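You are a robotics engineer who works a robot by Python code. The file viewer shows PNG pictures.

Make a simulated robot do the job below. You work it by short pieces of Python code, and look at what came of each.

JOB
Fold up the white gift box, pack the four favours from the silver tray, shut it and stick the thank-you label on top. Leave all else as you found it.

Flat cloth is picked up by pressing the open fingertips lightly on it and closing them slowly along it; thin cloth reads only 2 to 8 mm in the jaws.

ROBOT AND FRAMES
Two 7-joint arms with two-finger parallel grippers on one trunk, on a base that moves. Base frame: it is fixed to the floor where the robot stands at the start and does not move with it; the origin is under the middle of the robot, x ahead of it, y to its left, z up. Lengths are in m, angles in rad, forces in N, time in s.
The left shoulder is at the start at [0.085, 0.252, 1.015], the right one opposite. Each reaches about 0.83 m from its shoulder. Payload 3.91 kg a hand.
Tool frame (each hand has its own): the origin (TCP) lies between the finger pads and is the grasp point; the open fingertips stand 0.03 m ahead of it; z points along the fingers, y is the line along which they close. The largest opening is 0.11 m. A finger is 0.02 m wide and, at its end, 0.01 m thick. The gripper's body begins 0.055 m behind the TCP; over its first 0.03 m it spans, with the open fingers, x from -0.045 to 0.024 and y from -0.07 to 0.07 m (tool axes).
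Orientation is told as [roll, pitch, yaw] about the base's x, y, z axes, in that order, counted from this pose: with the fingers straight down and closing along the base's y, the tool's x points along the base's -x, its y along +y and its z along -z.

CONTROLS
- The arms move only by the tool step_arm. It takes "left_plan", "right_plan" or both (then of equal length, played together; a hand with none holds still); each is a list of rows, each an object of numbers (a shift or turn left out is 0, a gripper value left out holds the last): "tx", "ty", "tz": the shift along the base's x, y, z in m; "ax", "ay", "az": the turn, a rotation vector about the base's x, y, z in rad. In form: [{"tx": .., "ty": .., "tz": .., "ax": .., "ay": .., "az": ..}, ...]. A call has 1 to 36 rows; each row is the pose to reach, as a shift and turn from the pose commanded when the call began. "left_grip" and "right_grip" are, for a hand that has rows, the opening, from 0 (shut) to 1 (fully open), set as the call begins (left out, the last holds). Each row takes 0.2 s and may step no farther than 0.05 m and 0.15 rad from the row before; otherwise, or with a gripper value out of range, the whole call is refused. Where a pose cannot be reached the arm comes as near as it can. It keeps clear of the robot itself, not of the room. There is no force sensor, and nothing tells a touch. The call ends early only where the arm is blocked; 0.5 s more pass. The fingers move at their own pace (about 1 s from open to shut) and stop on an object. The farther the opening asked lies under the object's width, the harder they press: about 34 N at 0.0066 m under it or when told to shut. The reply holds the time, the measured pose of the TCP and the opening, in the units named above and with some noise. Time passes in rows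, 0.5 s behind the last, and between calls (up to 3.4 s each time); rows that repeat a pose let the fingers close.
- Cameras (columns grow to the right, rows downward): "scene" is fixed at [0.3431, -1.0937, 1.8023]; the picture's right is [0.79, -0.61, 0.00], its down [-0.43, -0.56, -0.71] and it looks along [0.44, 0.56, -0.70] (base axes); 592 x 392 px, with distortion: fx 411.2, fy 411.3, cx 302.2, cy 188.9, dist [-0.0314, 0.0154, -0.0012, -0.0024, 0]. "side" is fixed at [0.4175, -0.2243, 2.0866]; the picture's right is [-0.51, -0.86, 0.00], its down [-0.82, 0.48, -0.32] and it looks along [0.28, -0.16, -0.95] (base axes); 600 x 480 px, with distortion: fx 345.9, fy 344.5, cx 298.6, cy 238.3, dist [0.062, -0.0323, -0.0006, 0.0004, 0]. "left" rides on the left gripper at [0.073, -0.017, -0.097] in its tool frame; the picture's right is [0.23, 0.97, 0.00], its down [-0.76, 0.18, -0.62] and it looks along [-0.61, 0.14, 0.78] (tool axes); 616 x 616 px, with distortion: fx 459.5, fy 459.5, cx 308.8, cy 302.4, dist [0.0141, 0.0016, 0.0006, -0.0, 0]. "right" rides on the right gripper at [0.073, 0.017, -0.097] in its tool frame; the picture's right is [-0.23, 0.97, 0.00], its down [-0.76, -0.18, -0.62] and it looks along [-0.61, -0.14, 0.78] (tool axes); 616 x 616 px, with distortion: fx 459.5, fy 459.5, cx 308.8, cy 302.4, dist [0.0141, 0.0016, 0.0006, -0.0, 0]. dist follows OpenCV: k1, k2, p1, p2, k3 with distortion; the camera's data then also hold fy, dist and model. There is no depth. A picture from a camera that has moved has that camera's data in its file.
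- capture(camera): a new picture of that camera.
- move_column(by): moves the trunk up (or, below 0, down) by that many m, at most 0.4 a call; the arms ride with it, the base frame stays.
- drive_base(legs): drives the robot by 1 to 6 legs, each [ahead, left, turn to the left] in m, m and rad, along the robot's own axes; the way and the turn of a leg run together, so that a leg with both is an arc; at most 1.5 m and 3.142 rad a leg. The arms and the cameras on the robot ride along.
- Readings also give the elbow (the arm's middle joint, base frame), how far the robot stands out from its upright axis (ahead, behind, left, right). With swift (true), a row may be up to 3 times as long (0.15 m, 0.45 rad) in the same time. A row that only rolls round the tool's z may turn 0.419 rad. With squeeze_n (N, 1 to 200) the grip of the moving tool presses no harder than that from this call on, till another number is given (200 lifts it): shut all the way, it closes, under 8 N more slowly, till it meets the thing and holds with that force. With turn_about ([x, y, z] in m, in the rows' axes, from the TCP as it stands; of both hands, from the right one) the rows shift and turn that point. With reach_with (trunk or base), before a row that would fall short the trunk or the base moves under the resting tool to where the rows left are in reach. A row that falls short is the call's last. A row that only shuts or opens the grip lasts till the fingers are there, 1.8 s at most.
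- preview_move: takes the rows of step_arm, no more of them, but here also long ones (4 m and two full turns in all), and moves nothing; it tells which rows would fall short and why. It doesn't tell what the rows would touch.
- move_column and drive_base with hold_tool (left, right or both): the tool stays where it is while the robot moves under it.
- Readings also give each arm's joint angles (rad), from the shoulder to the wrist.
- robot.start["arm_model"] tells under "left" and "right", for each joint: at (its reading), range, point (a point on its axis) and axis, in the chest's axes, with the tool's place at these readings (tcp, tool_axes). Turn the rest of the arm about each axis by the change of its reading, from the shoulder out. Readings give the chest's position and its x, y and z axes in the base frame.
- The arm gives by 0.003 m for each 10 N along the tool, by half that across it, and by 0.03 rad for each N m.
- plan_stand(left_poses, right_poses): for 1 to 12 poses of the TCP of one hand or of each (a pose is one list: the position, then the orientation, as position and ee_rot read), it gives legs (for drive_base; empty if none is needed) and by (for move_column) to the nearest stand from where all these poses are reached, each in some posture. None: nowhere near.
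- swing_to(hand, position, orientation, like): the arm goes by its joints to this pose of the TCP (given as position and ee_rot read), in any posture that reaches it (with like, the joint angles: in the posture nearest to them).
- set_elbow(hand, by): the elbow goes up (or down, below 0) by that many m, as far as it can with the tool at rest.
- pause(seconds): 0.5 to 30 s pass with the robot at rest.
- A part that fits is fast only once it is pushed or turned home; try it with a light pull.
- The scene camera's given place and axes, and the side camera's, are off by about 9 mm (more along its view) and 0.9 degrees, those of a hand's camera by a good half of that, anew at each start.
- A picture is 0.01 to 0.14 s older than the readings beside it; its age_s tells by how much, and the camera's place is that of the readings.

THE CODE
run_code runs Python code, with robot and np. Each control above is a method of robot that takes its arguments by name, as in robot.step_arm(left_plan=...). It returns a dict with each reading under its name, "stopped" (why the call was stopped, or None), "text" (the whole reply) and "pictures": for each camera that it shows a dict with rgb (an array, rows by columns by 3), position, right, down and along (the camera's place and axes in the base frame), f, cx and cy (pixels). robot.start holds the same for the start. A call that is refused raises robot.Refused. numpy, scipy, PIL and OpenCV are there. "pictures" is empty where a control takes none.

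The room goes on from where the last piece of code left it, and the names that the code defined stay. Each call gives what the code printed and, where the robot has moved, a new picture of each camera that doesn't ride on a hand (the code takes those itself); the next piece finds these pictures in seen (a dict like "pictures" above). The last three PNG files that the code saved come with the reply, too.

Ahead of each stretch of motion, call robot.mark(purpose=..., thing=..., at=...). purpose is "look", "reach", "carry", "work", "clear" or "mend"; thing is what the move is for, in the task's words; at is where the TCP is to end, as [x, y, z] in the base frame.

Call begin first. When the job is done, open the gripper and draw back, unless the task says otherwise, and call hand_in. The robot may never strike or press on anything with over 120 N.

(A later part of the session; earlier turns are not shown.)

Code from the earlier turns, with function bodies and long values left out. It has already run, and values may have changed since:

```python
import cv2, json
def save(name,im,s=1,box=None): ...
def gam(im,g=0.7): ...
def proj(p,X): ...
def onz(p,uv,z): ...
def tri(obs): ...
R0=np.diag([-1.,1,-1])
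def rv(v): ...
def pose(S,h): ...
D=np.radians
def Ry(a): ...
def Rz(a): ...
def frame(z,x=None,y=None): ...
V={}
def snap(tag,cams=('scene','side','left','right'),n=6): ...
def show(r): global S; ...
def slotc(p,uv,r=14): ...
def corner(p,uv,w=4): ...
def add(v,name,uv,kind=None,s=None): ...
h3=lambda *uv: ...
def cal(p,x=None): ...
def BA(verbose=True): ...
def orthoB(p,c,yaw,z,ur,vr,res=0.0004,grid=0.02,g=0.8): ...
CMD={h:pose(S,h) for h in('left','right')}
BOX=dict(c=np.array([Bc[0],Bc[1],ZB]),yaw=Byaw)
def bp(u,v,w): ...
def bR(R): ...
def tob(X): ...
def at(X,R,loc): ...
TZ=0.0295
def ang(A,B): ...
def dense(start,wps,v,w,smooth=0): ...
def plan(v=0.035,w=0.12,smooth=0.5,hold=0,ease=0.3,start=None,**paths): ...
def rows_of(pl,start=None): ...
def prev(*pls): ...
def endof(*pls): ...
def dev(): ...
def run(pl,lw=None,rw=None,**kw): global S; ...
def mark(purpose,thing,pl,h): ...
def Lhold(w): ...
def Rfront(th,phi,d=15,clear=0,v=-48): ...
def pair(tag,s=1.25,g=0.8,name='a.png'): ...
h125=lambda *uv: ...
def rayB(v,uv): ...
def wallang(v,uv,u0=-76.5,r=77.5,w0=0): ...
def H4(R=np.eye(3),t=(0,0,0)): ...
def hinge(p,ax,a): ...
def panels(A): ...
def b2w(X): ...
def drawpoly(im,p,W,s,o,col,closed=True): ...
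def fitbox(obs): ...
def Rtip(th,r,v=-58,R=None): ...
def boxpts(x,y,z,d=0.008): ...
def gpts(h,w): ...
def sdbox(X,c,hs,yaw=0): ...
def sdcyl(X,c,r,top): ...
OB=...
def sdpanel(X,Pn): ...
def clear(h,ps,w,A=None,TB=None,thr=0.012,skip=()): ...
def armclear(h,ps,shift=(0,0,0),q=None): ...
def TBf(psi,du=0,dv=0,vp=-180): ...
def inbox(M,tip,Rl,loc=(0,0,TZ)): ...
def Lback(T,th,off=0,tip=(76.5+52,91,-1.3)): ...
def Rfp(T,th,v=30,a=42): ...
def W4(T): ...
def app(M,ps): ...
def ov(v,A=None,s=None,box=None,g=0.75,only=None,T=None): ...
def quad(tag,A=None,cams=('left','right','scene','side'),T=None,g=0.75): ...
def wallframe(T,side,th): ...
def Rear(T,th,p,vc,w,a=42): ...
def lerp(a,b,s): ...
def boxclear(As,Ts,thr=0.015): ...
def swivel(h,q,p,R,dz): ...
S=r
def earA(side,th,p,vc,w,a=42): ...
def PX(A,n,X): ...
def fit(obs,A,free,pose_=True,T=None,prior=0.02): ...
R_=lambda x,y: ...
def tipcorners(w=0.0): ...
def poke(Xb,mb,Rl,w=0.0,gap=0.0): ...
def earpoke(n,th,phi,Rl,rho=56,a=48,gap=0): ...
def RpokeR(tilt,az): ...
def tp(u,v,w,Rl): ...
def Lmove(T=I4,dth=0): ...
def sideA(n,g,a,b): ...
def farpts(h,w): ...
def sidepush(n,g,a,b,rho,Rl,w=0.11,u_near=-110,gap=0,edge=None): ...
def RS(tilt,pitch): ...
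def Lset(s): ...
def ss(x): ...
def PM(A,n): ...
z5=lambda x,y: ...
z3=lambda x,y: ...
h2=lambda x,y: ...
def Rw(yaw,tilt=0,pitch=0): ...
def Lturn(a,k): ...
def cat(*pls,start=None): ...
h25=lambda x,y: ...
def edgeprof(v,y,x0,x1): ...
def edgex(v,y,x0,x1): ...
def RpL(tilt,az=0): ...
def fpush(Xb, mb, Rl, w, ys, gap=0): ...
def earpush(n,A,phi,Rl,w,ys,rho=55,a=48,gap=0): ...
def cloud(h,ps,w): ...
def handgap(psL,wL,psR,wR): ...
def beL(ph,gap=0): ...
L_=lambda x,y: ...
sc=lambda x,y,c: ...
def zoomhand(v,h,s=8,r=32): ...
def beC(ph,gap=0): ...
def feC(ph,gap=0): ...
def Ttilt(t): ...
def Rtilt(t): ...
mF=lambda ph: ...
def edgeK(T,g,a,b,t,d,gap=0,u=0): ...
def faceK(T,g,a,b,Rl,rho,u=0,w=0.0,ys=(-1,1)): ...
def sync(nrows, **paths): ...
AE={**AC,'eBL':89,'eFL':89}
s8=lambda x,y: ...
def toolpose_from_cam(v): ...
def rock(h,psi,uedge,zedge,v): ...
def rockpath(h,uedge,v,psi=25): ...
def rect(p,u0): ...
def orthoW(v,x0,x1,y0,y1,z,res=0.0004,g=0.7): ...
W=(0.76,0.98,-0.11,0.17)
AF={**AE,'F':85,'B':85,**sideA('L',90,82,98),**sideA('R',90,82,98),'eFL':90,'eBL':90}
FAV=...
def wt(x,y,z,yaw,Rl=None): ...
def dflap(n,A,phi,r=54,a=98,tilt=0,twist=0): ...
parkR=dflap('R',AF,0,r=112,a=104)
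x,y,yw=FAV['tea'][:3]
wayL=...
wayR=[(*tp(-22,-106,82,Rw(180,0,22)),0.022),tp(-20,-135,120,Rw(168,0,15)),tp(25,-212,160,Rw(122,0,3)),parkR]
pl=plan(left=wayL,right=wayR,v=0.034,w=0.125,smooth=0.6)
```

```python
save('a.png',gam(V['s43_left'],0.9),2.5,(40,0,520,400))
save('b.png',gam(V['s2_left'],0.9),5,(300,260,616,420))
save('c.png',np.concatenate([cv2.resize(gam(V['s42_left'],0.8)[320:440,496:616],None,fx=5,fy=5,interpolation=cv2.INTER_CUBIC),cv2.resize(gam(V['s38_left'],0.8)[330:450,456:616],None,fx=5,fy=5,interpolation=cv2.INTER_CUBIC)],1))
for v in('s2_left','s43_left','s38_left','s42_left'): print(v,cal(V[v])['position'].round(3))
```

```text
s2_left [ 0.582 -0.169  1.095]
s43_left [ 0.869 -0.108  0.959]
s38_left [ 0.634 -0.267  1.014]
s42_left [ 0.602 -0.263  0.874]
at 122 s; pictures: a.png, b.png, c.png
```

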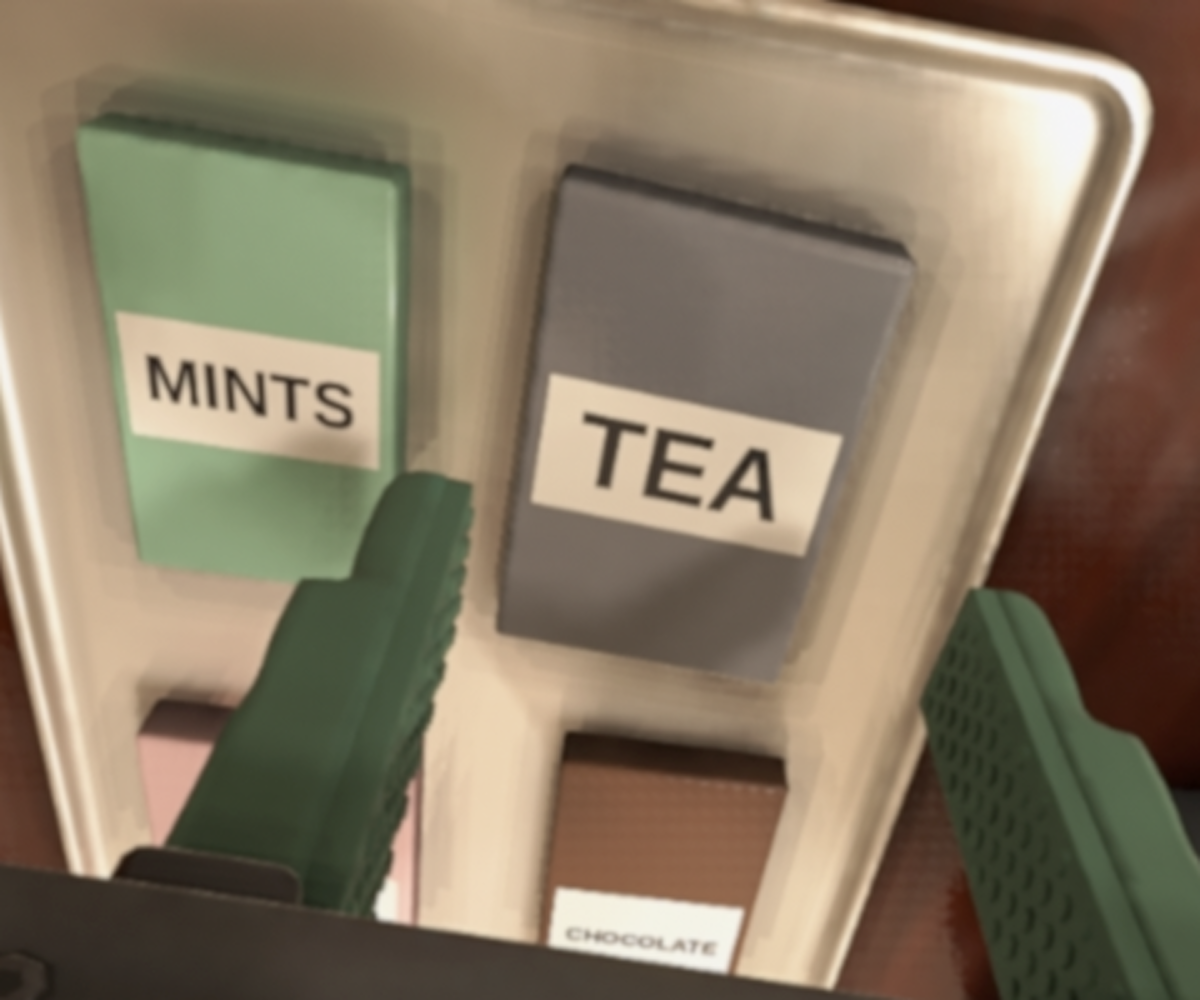

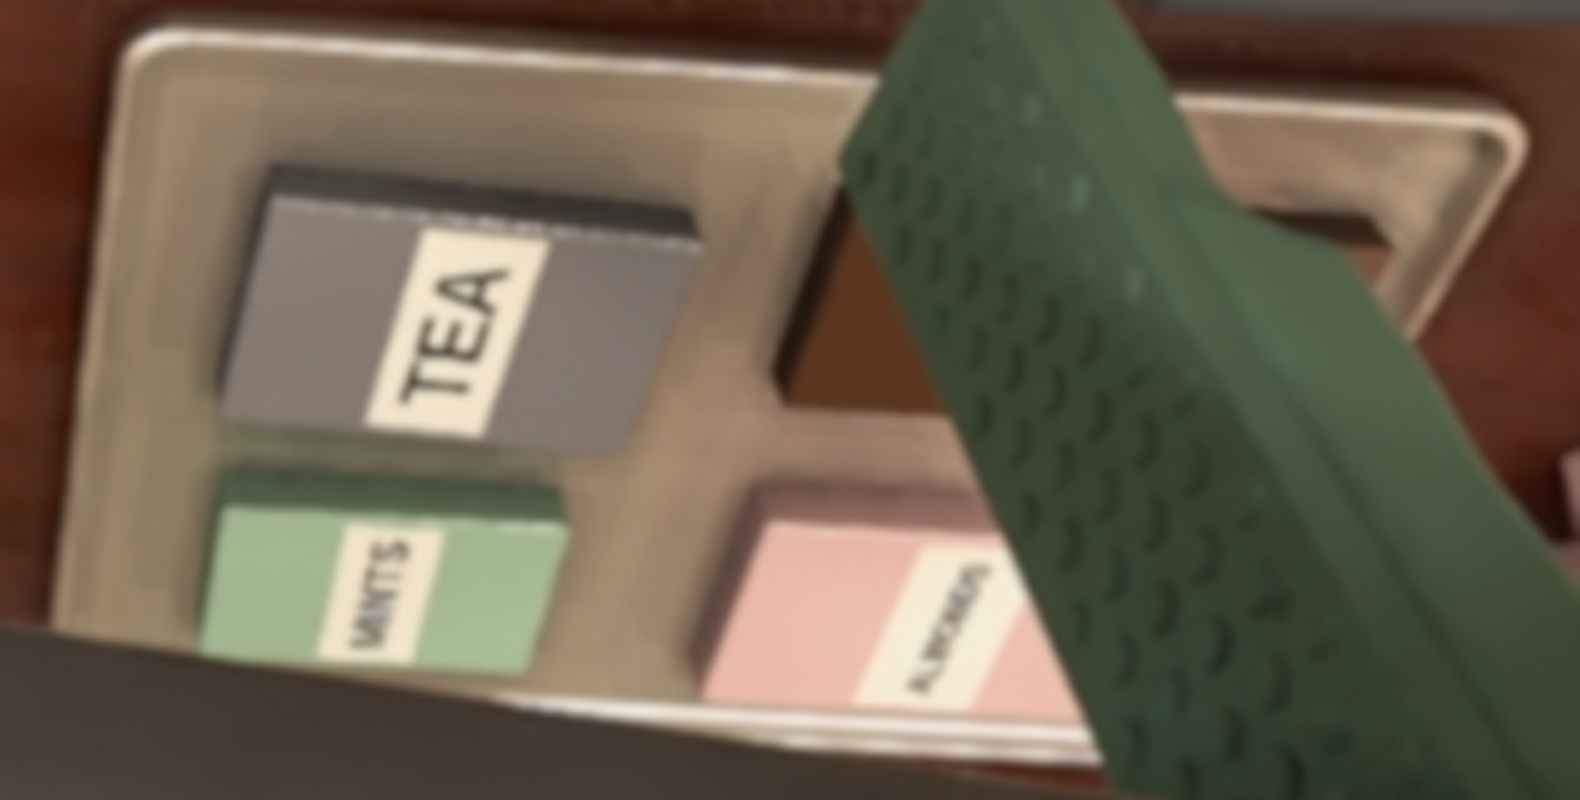

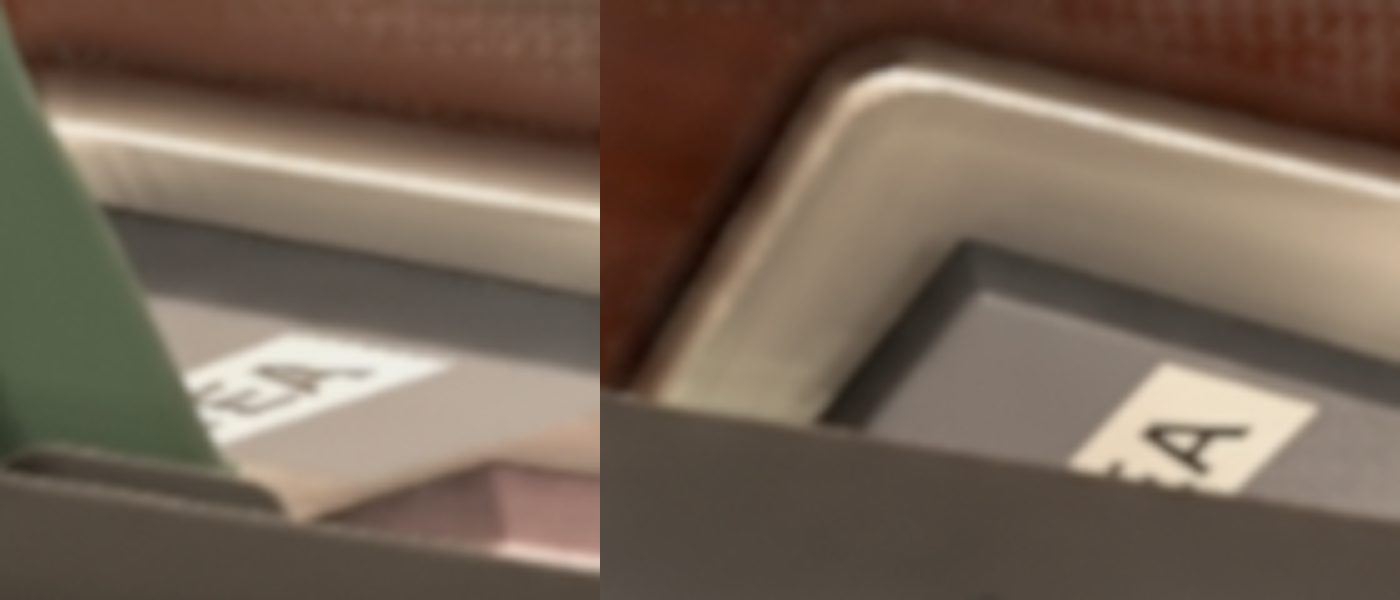

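```python
P43=lambda x,y:(cal(V['s43_left']),np.array([40+(x+.5)/2.5-.5,(y+.5)/2.5-.5]))
P2=lambda x,y:(cal(V['s2_left']),np.array([300+(x+.5)/5-.5,260+(y+.5)/5-.5]))
P42=lambda x,y:(cal(V['s42_left']),np.array([496+(x+.5)/5-.5,320+(y+.5)/5-.5]))
P38=lambda x,y:(cal(V['s38_left']),np.array([456+(x-600+.5)/5-.5,330+(y+.5)/5-.5]))
T={}
T['teaA1']=tri([P43(843,436),P42(290,333),P38(1165,363)]); T['teaA1b']=tri([P43(843,436),P2(421,229)])
T['teaA2']=tri([P43(805,556),P42(458,363),P38(1320,405)]); T['teaA2b']=tri([P43(805,556),P2(550,240)])
T['teaT1']=tri([P43(551,373),P2(365,424)]); T['teaT2']=tri([P43(531,501),P2(481,437)])
T['m1']=tri([P43(378,352),P2(350,524)]); T['m2']=tri([P43(379,470),P2(445,529)]);T['m3']=tri([P43(117,312),P2(318,657)]); T['m4']=tri([P43(133,433),P2(410,664)])
T['teabot']=tri([P43(903,244),P38(965,240),P2(274,165)]); T['teatop']=tri([P43(912,268),P38(985,291),P2(272,199)])
T['mintbot']=tri([P43(411,168),P2(228,470)]); T['chocbot']=tri([P43(567,735),P2(775,378)]); T['choctop']=tri([P43(562,758),P2(787,403)])
T['almtop']=tri([P43(138,735),P2(700,695)]); T['almbot']=tri([P43(160,700),P2(690,662)])
for k,v in T.items(): print(k,v[0].round(4),np.round(v[1],1))
def onz2(o,z): return onz(o[0],o[1],z)[0]
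for z in(0.772,0.776):
    print(z,[onz2(P43(*q),z).round(4)[:2] for q in[(843,436),(805,556),(551,373),(531,501)]])
```

```text
teaA1 [ 0.8192 -0.0447  0.7772] [1.8 1.3 0.5]
teaA1b [ 0.8187 -0.0447  0.7771] [1.5 0.7]
teaA2 [ 0.8169 -0.0221  0.7773] [1.5 1.  0.4]
teaA2b [ 0.8162 -0.0215  0.7766] [0.6 0.3]
teaT1 [ 0.8672 -0.0397  0.7766] [0.7 0.3]
teaT2 [ 0.8651 -0.0172  0.777 ] [0.4 0.2]
m1 [ 0.894  -0.0344  0.7766] [0.1 0. ]
m2 [ 0.8907 -0.0153  0.7772] [1.1 0.5]
m3 [ 0.9328 -0.0288  0.7776] [0.7 0.3]
m4 [ 0.9297 -0.0098  0.7783] [0.5 0.2]
teabot [ 0.8191 -0.0721  0.7662] [0.5 1.  0.7]
teatop [ 0.819  -0.0722  0.7762] [2.2 0.5 0.8]
mintbot [ 0.8948 -0.0591  0.7662] [1.1 0.4]
chocbot [0.8455 0.0371 0.7676] [0.1 0.1]
choctop [0.8458 0.038  0.7742] [0.3 0.2]
almtop [0.9273 0.0548 0.777 ] [1.7 0.8]
almbot [0.9267 0.0537 0.7677] [0.3 0.1]
0.772 [array([ 0.8172, -0.0423]), array([ 0.8149, -0.0191]), array([ 0.8671, -0.0377]), array([ 0.865 , -0.0145])]
0.776 [array([ 0.8183, -0.0437]), array([ 0.816, -0.021]), array([ 0.8671, -0.0392]), array([ 0.8651, -0.0165])]
at 122 s; pictures: none, as the robot has not moved
```

```python
FAV={'tea':[0.8420,-0.0309,5.7,79,53,11],'mints':[0.9118,-0.0221,8.2,68,44,11],'almonds':[0.8944,0.0943,7.5,87,55,11],'chocolate':[0.8167,0.0831,7.5,97,46,8]}
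ZF=0.7665
def gp(n,z): x,y,yw=FAV[n][:3]; return wt(x,y,z,90+yw)
def tipz(h='left'): p,R=pose(S,h); return (p+R@[0,0,TZ]).round(4)
pl=plan(left=[gp('tea',0.795),(*gp('tea',ZF),0.01)],v=0.016,smooth=0.3)
mark('reach','tea favour',pl,'left')
run(pl); print(tipz())
snap('s44',('left',),3)
run({'left':[CMD['left']]},lw=0.0,squeeze_n=15); print(tipz())
snap('s45',('left',),3)
save('a.png',np.concatenate([ov('s44_left'),ov('s45_left')],1))
```

```text
EXTRA ["left joints allow a turn about the tool's z of: [2.094, -4.014]"]
t 123.3 chest [ 0.2775 -0.3025  1.025 ]
  left box [155.5 285.4  33.6] dev mm [ 0.7 -1.3  0.3] rot [-0.001 -0.004  0.003] w 0.0642 q [ 2.39  0.6  -2.03  1.28 -1.3   1.3  -0.86] el [0.58 0.11 1.06]
  right box [  96.  -210.2  208.8] dev mm [-0.7 -0.8 -0.6] rot [ 0.003 -0.001  0.003] w 0.0564 q [ 2.44  0.47 -1.58  1.07  1.78 -1.86 -1.05] el [ 0.59 -0.68  1.09]
[ 0.8428 -0.0322  0.7668]
EXTRA ["left joints allow a turn about the tool's z of: [2.094, -4.014]"]
t 124.4 chest [ 0.2775 -0.3025  1.0251]
  left box [155.6 285.3  33.7] dev mm [ 0.8 -1.4  0.4] rot [-0.001 -0.004  0.003] w 0.0538 q [ 2.39  0.6  -2.03  1.28 -1.3   1.3  -0.86] el [0.58 0.11 1.06]
  right box [  96.  -210.2  208.3] dev mm [-0.7 -0.8 -1.1] rot [ 0.001 -0.     0.003] w 0.0564 q [ 2.44  0.47 -1.58  1.07  1.78 -1.86 -1.05] el [ 0.59 -0.68  1.09]
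[ 0.8429 -0.0323  0.7669]
at 124 s; pictures: scene, side, a.png
```

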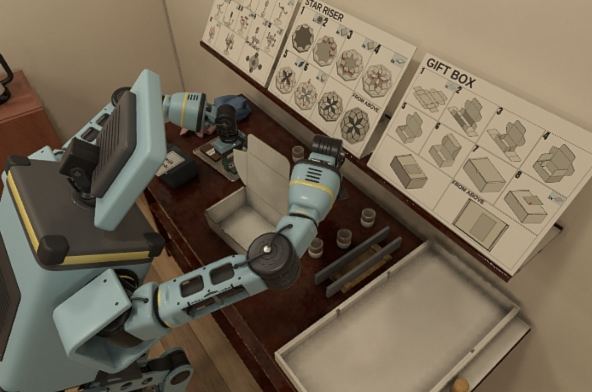

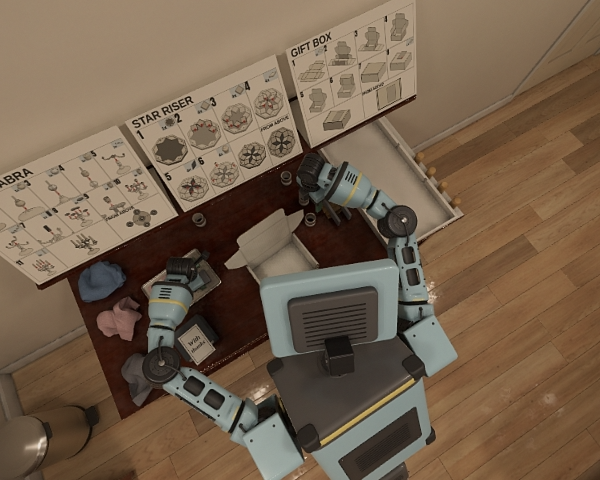

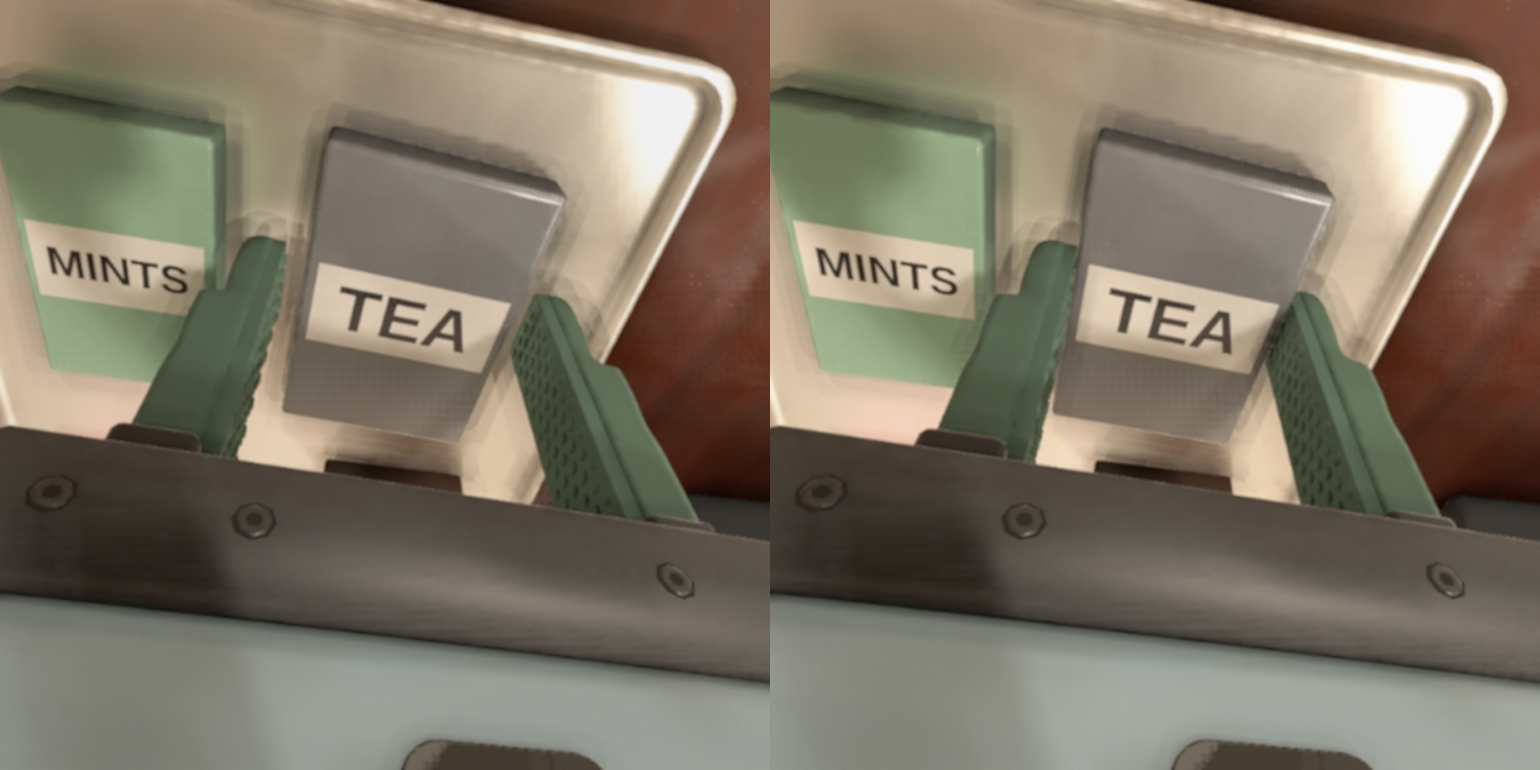

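```python
def heldclear(ps,n,A,thr=0.02):
    L,Wd,Hh=np.array(FAV[n][3:6])/1000; Y=boxpts((-L/2,L/2),(-Wd/2,Wd/2),(TZ-Hh,TZ+0.001),0.008); best={}
    PN={k:b2w(X) for k,X in panels(A).items() if not k.startswith('slot') and k!='base'}
    for i,(p,R) in enumerate(ps):
        X=Y@R.T+p
        for k,f in [(k,f) for k,f in OB.items() if k not in('tray','fav','table')]+[(k,(lambda X,Pn=Pn:sdpanel(X,Pn))) for k,Pn in PN.items()]:
            d=f(X).min()
            if d<best.get(k,(thr,))[0]: best[k]=(d,i)
    print('held close:',{k:(round(v[0]*1000),v[1]) for k,v in best.items()})
MID=wt(0.705,-0.10,0.878,52)
def carry(n,v,z,u=0):
    x,y,yw=FAV[n][:3]
    return [(*gp(n,0.80),0.016),wt(x-0.25*(x-0.705),y-0.2*(y+0.10),0.868,84),MID,tp(-14,125,108,Rw(10)),tp(u-3,min(v+25,48),100,Rw(0)),tp(u,v,z+45,Rw(0)),(*tp(u,v,z+12,Rw(0)),0.02),(*tp(u,v,z,Rw(0)),0.008)]
pl=plan(left=carry('tea',-38,0.5),v=0.036,w=0.125,smooth=0.6)
clear('left',pl['left'][3:],0.064,AF,thr=0.02); heldclear(pl['left'],'tea',AF); handgap(pl['left'][-8:],0.064,[CMD['right']],0.056); armclear('left',pl['left']); prev(pl)
```

```text
left close: f+-base 0@21, f--base 0@21, f+-table 3@21, f--table 3@21, body-iR 8@21, body-oR 8@21, body-sR 9@21, f--sR 10@18, f--iR 11@20, f--eBR 12@21, f--eFR 12@21, body-eBR 13@21, body-eFR 13@21, f--oR 15@20
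held close: {}
hand gap 89 ('body', 'body', 5)
left arm: {} maxerr 0.0002
    0 [ 2.41  0.6  -2.03  1.28 -1.29  1.32 -0.87] el [0.58 0.12 1.07] wr [ 0.84 -0.03  1.  ]
    4 [ 2.53  0.64 -1.99  1.4  -1.26  1.42 -0.93] el [0.56 0.13 1.1 ] wr [ 0.82 -0.04  1.06]
    9 [ 2.64  0.74 -1.92  1.85 -1.25  1.46 -1.15] el [0.54 0.15 1.12] wr [ 0.72 -0.1   1.1 ]
    14 [ 2.56  0.44 -1.81  1.81 -1.25  1.43 -1.56] el [0.59 0.06 1.12] wr [ 0.69 -0.22  1.09]
    19 [ 2.42  0.01 -1.81  1.39 -1.29  1.39 -1.71] el [ 0.62 -0.08  1.09] wr [ 0.72 -0.36  1.04]
    24 [ 2.34 -0.03 -1.87  1.36 -1.35  1.31 -1.7 ] el [ 0.62 -0.09  1.06] wr [ 0.72 -0.37  0.98]
rows [25] -> every row is in reach
at 124 s; pictures: scene, side
```

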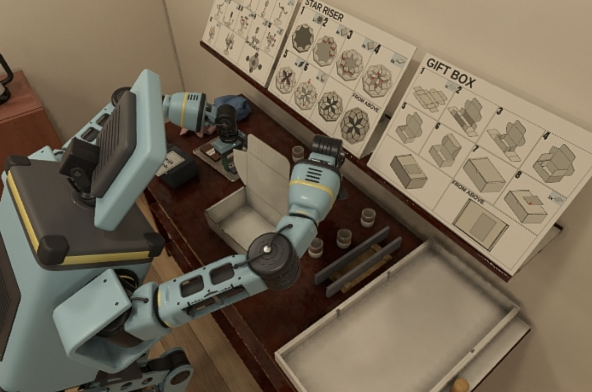

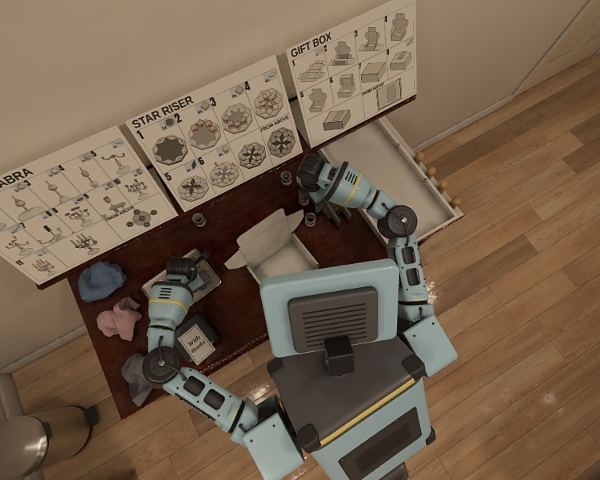

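```python
mark('carry','tea favour',pl,'left')
run(pl); print(tob(tipz()))
snap('s46'); quad('s46',AF); save('c.png',ov('s46_left',None,2,g=1.0))
```

```text
EXTRA ["left joints allow a turn about the tool's z of: [1.222, -4.014]"]
t 129.7 chest [ 0.2766 -0.3033  1.0248]
  left box [ -0.9 -38.1  33.6] dev mm [-0.9 -0.2  3.6] rot [-0.004  0.004  0.002] w 0.0537 q [ 2.35 -0.03 -1.88  1.36 -1.33  1.31 -1.71] el [ 0.62 -0.09  1.06]
  right box [  95.7 -210.1  208.7] dev mm [-1.1 -0.7 -0.7] rot [ 0.001 -0.001  0.003] w 0.0564 q [ 2.45  0.47 -1.58  1.07  1.78 -1.86 -1.05] el [ 0.59 -0.68  1.09]
[ -0.9816 -38.1861   4.1   ]
at 130 s; pictures: scene, side, a.png, b.png, c.png
```

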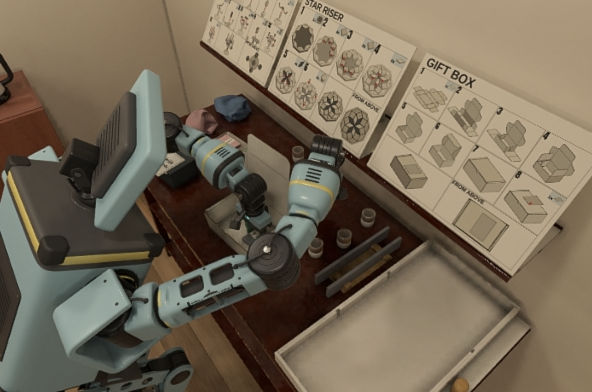

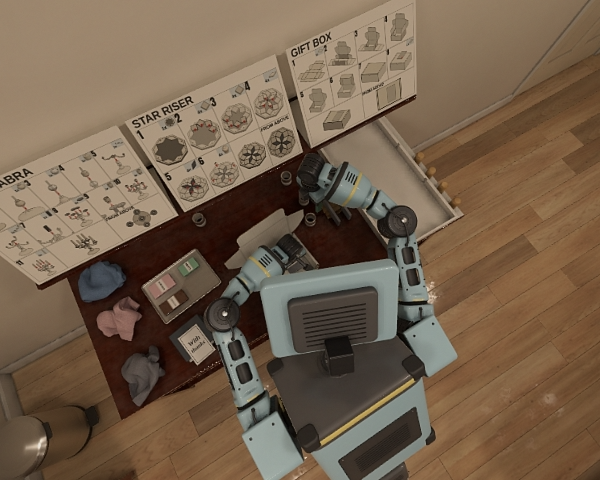

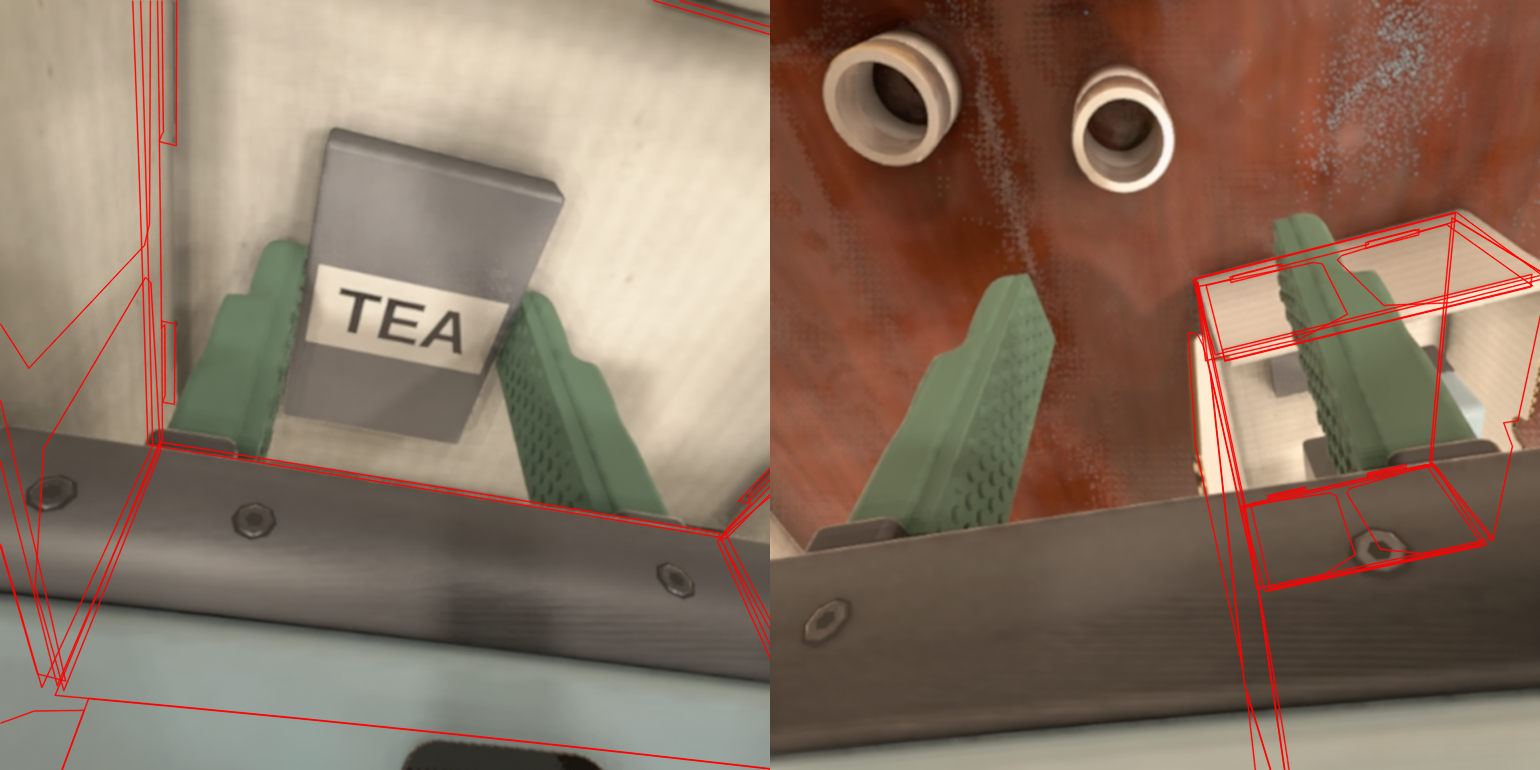

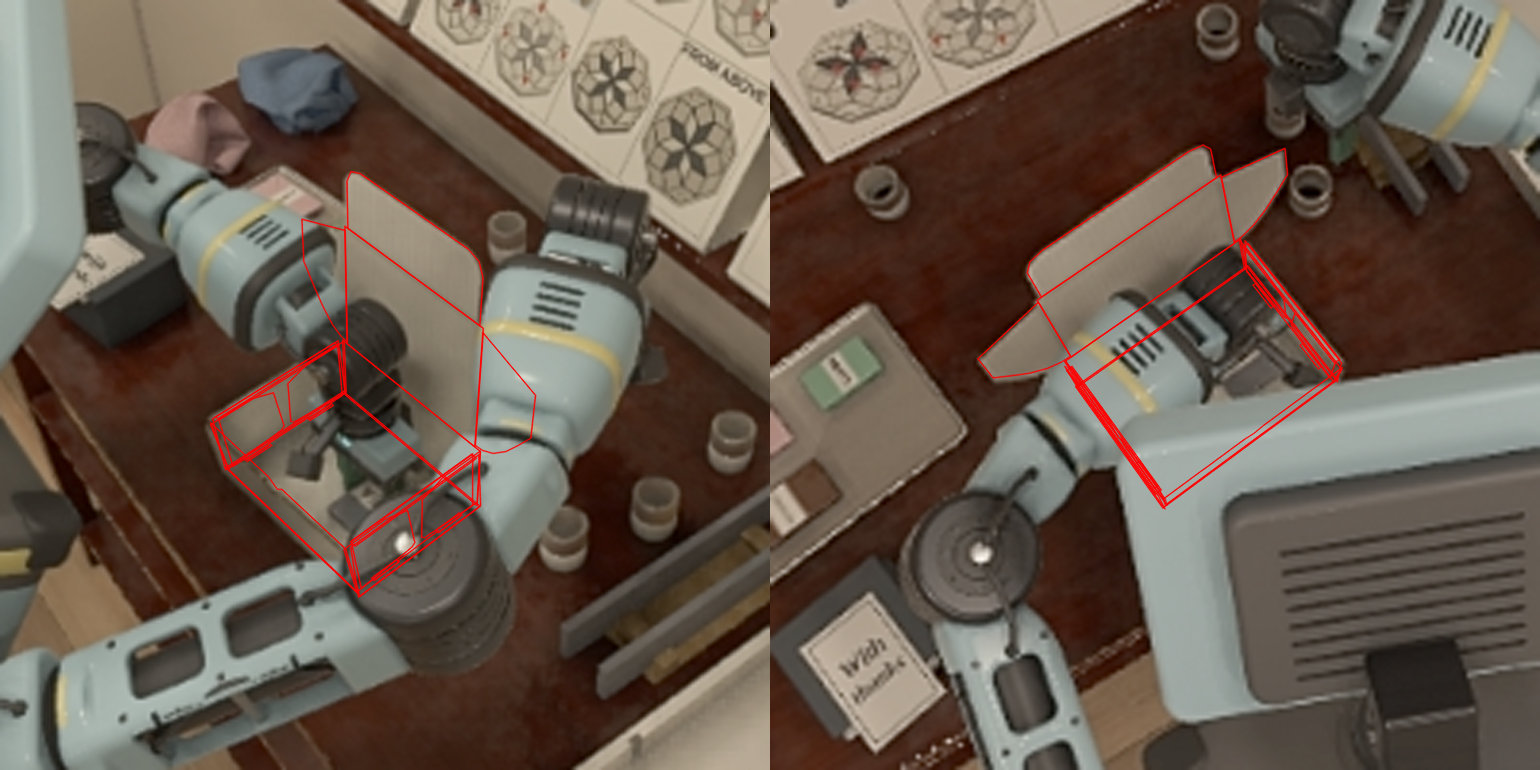

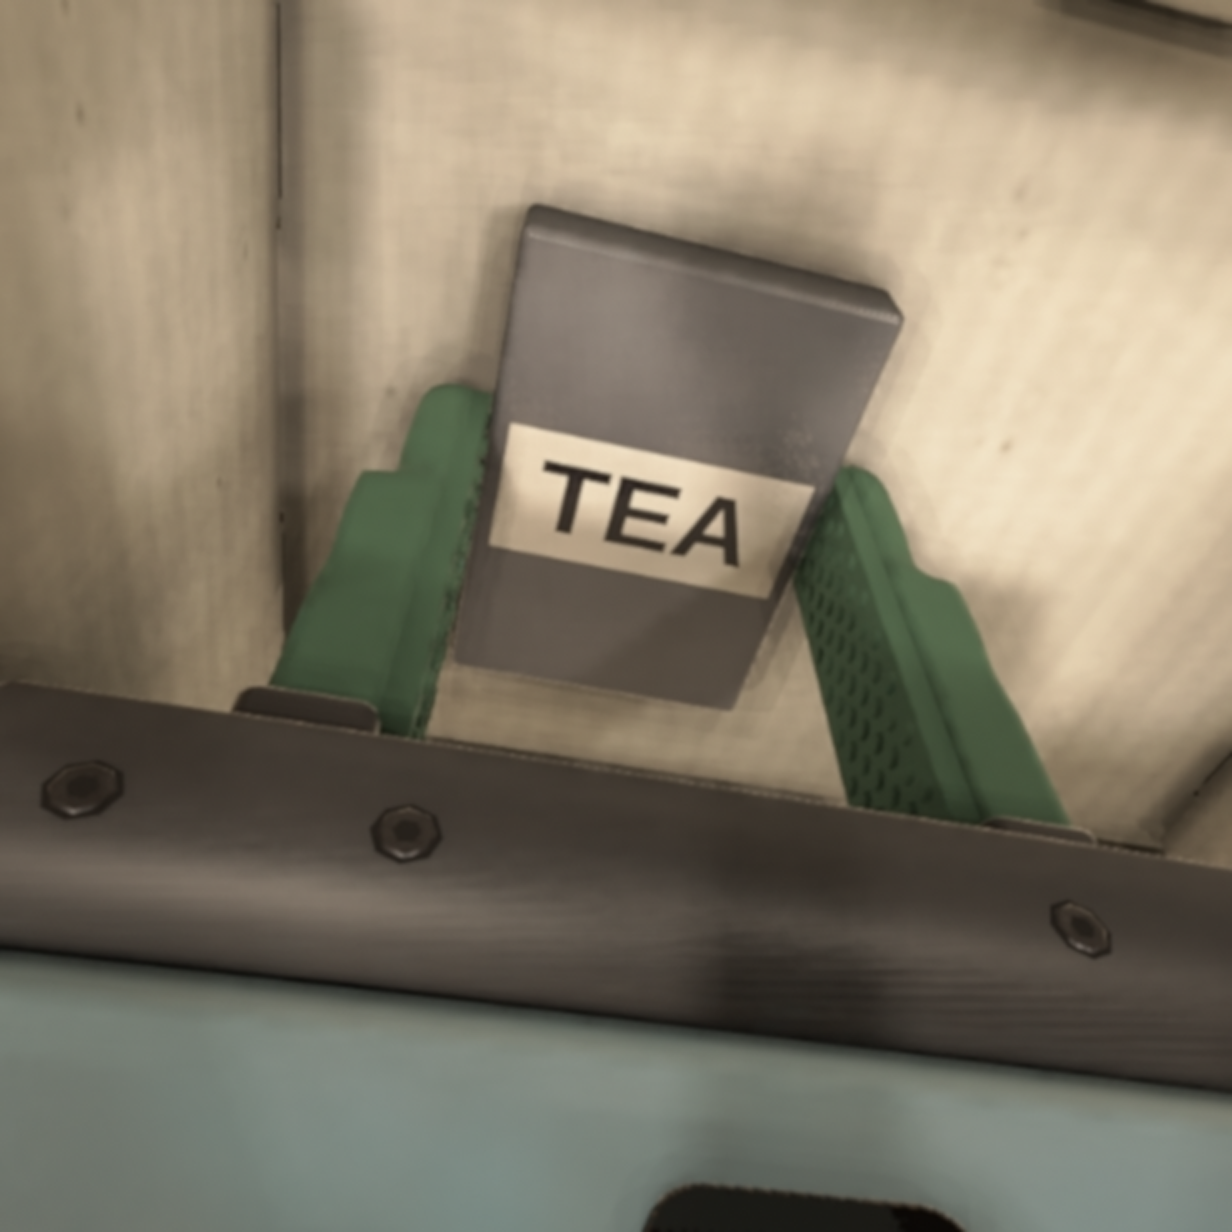

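```python
snap('s46b',('left',),20)
def footrect(v,s,us=(-70,70),hs=(-5,8),k=11,kv=26):
    # rectify onto the inner face of the side wall
    p=cal(V[v]); U,Wv=np.meshgrid(np.arange(us[0],us[1],1/k),np.arange(hs[1],hs[0],-1/kv))
    X=b2w(np.c_[U.ravel(),np.full(U.size,s*100.2),Wv.ravel()]); uv=proj(p,X).astype(np.float32)
    im=cv2.remap(gam(p,0.9),uv[:,0].reshape(U.shape),uv[:,1].reshape(U.shape),cv2.INTER_CUBIC)
    for h in range(hs[0],hs[1]): cv2.line(im,(0,int((hs[1]-h)*kv)),(25 if h==0 else 10,int((hs[1]-h)*kv)),(255,0,0),1)
    return im
save('a.png',np.concatenate([footrect('s46b_left',-1),footrect('s32b_left',-1),footrect('s42_left',1)],0))
save('b.png',gam(V['s46b_left'],0.9),5,(100,0,200,330))
print(tob(cal(V['s46b_left'])['position']))
```

```text
[-75.437  -61.5235 137.4133]
at 130 s; pictures: a.png, b.png
```

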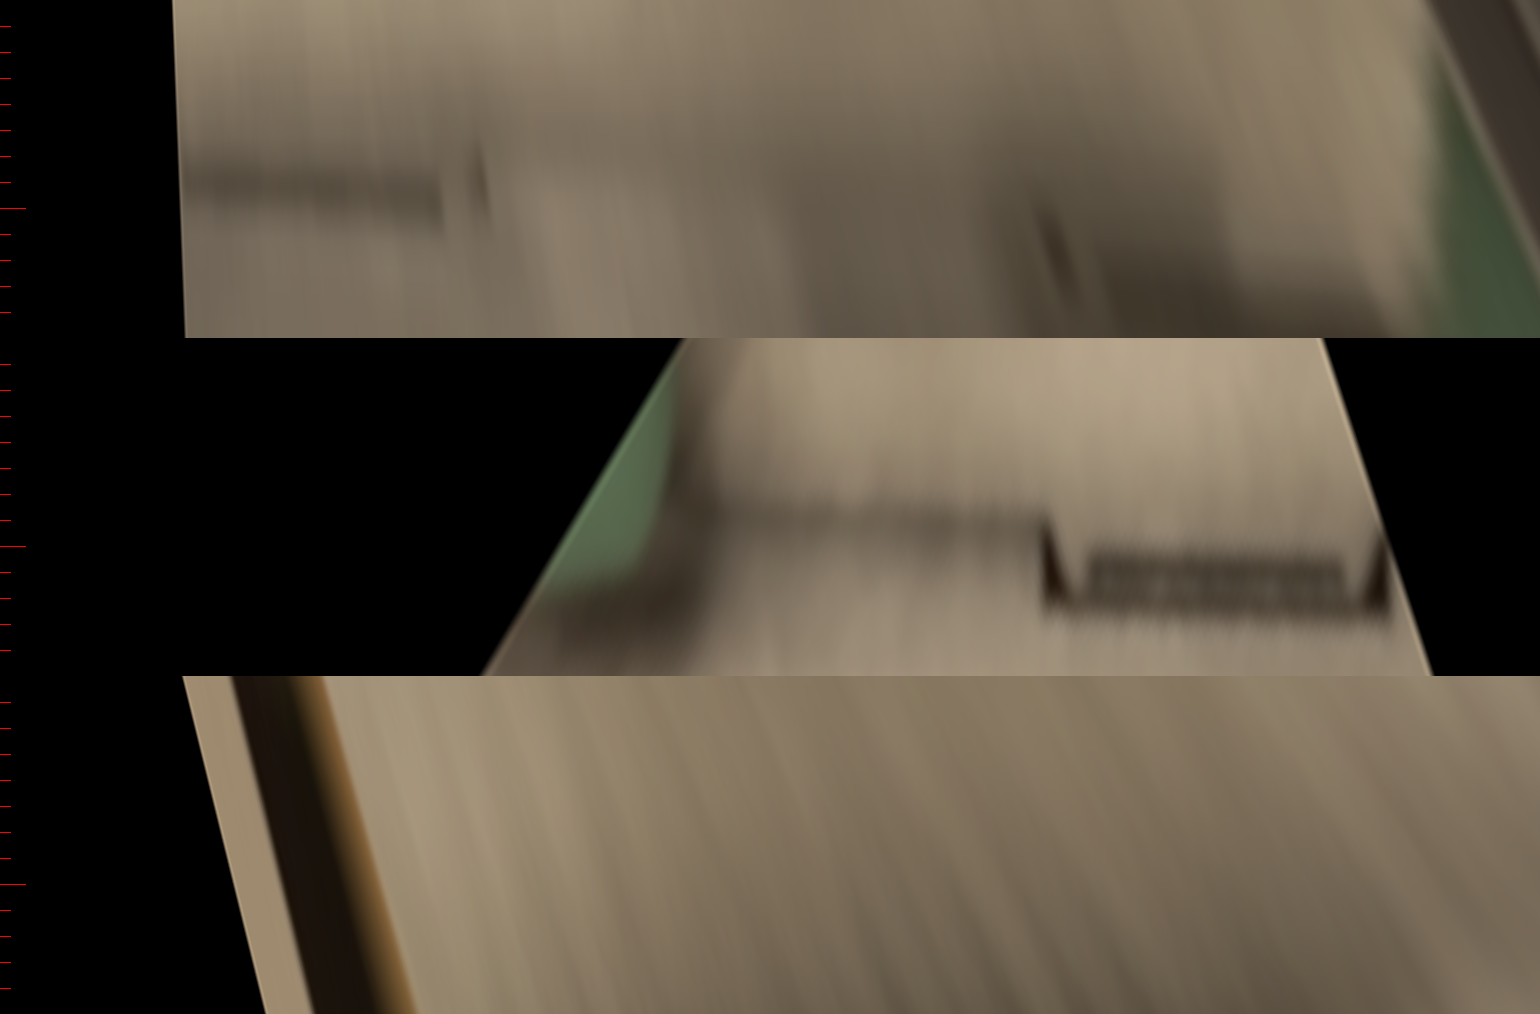

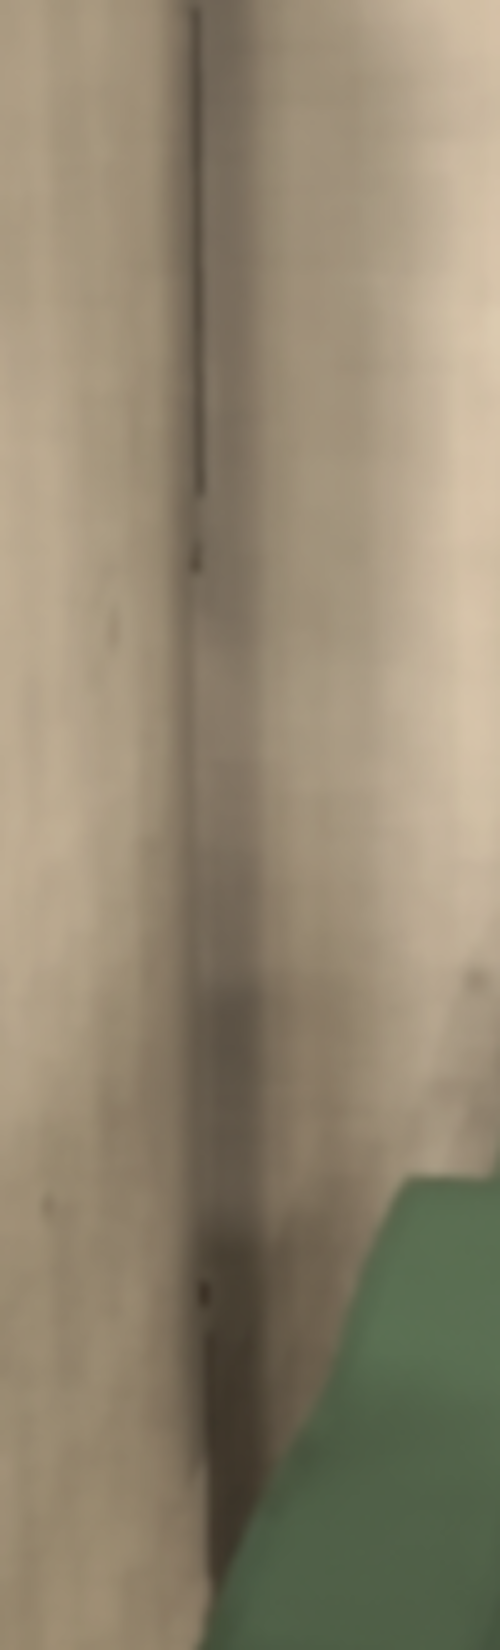

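```python
def back(n,v,dx=0,zend=ZF,u=0):
    x,y,yw=FAV[n][:3]; d=Rz(yw)@[dx,0,0]; g=lambda z: wt(x+d[0],y+d[1],z,90+yw)
    w=[(*tp(u,v,32,Rw(0)),0.018),tp(u-3,min(v+20,48),100,Rw(0)),tp(-14,125,108,Rw(10)),MID,wt(x-0.25*(x-0.705),y-0.2*(y+0.10),0.862,86),g(0.812)]
    if zend<0.80: w+=[(*g(0.785),0.018),(*g(zend),0.009)]
    return w
plL=cat({'left':[CMD['left']]},plan(left=back('mints',-38,-0.0035),v=0.038,w=0.13,smooth=0.6)); n=len(plL['left'])
Rp=Rw(90)
wR=[tp(50,-200,150,Rw(90,3,-2)),tp(3,-125,112,Rp),(*tp(0,-104,90,Rp),0.02),(*tp(0,-104,72,Rp),0.006)]
pR=plan(right=wR,v=0.026,smooth=0.4)['right']; print(n,len(pR))
pl={'left':plL['left'],'right':[CMD['right']]*(n-len(pR)-3)+pR+[pR[-1]]*3}
clear('left',pl['left'][3:],0.060,AF,thr=0.02); clear('right',pR[:-3],0.056,AF,thr=0.025); handgap(pl['left'],0.06,pl['right'],0.056); armclear('left',pl['left']); armclear('right',pR); prev(pl)
```

```text
26 12
left close: f+-fav -16@22, f+-tray -4@22, f--tray -4@22, f--fav -3@20, f+-table 6@22, f--table 6@22
right close: f--dR 6@3, f--iR 7@8, f+-iR 7@8, f--oR 8@8, f+-oR 8@8, f+-sR 8@8, f--sR 8@8, body-dR 9@4, f+-eFR 9@8, f--eBR 9@8, body-lid 21@6, body-tuck 25@6
hand gap 89 ('body', 'body', 1)
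left arm: {} maxerr 0.0002
    0 [ 2.34 -0.03 -1.88  1.36 -1.34  1.3  -1.71] el [ 0.62 -0.09  1.06] wr [ 0.72 -0.37  0.98]
    5 [ 2.49  0.06 -1.79  1.44 -1.24  1.42 -1.71] el [ 0.61 -0.06  1.11] wr [ 0.72 -0.35  1.07]
    10 [ 2.6   0.53 -1.85  1.86 -1.24  1.42 -1.49] el [0.57 0.09 1.13] wr [ 0.69 -0.19  1.09]
    15 [ 2.62  0.69 -1.96  1.65 -1.24  1.45 -1.14] el [0.55 0.14 1.12] wr [ 0.76 -0.08  1.09]
    20 [ 2.37  0.4  -2.    0.81 -1.2   1.44 -1.1 ] el [0.61 0.05 1.06] wr [ 0.9  -0.02  1.03]
    25 [ 2.29  0.38 -2.01  0.76 -1.2   1.38 -1.11] el [0.61 0.05 1.04] wr [ 0.91 -0.02  0.99]
right arm: {} maxerr 0.0001
    0 [ 2.43  0.53 -1.57  1.19  1.79 -1.83 -0.99] el [ 0.59 -0.7   1.09] wr [ 0.84 -0.53  1.15]
    2 [ 2.41  0.64 -1.56  1.44  1.79 -1.74 -0.86] el [ 0.57 -0.73  1.08] wr [ 0.8  -0.53  1.13]
    4 [ 2.39  0.65 -1.57  1.62  1.77 -1.68 -0.69] el [ 0.57 -0.73  1.07] wr [ 0.77 -0.49  1.11]
    6 [ 2.36  0.6  -1.59  1.74  1.73 -1.63 -0.53] el [ 0.58 -0.72  1.07] wr [ 0.73 -0.45  1.09]
    8 [ 2.33  0.57 -1.61  1.76  1.7  -1.59 -0.49] el [ 0.59 -0.71  1.06] wr [ 0.73 -0.44  1.07]
    11 [ 2.31  0.57 -1.62  1.76  1.68 -1.57 -0.49] el [ 0.59 -0.71  1.05] wr [ 0.73 -0.44  1.05]
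rows [26] -> every row is in reach
at 130 s; pictures: scene, side
```

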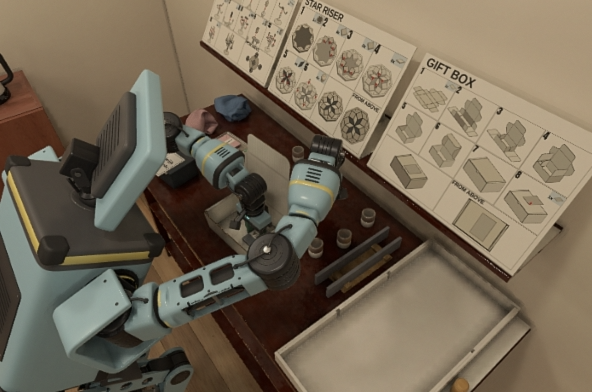

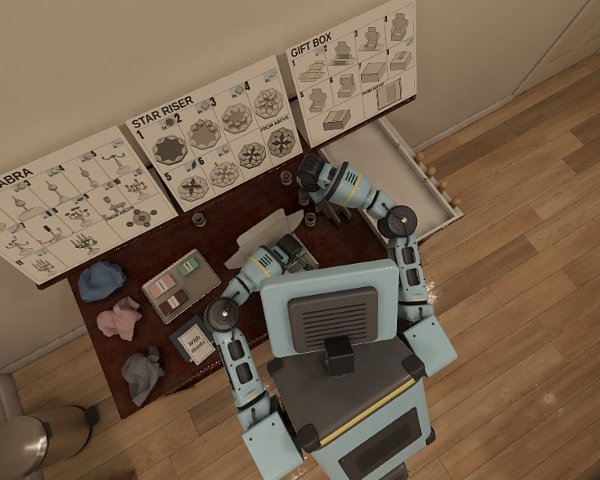

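```python
wR=[tp(30,-208,150,Rw(90,3,-2)),tp(-4,-160,118,Rp),tp(-2,-112,104,Rp),(*tp(0,-104,88,Rp),0.015),(*tp(0,-104,72,Rp),0.006)]
pR=plan(right=wR,v=0.028,smooth=0.4)['right']
pl={'left':plL['left'],'right':[CMD['right']]*(n-len(pR)-2)+pR+[pR[-1]]*2}
clear('right',pR[:-4],0.056,AF,thr=0.025); handgap(pl['left'],0.06,pl['right'],0.056); print(len(pR))
mark('reach','mints favour (right hand: press the right side wall top home)',pl,'left')
run(pl,lw=0.060); print(tipz(),tob(tipz('right')))
snap('s47'); quad('s47',None)
```

```text
right close: f--iR 17@7, f+-iR 17@7, f+-oR 17@7, f--oR 17@7, f--sR 18@7, f+-sR 18@7, f--eBR 18@7, f+-eFR 18@7, body-dR 21@4, body-lid 23@7
hand gap 89 ('body', 'body', 1)
12
EXTRA ["left joints allow a turn about the tool's z of: [1.92, -4.189]", "right joints allow a turn about the tool's z of: [3.491, -2.443]"]
t 136.2 chest [ 0.2754 -0.3026  1.0261]
  left box [221.3 289.6  33.1] dev mm [-0.6  1.6 -0.2] rot [ 0.    -0.002 -0.002] w 0.0597 q [ 2.27  0.38 -1.97  0.76 -1.24  1.39 -1.11] el [0.61 0.05 1.03]
  right box [  -1.5 -103.9  109.3] dev mm [-1.5 -0.1  7.8] rot [0.003 0.    0.005] w 0.0562 q [ 2.32  0.57 -1.61  1.76  1.69 -1.58 -0.49] el [ 0.59 -0.71  1.05]
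[ 0.9078 -0.021   0.7663] [  -1.4745 -103.8069   79.8   ]
at 136 s; pictures: scene, side, a.png, b.png
```

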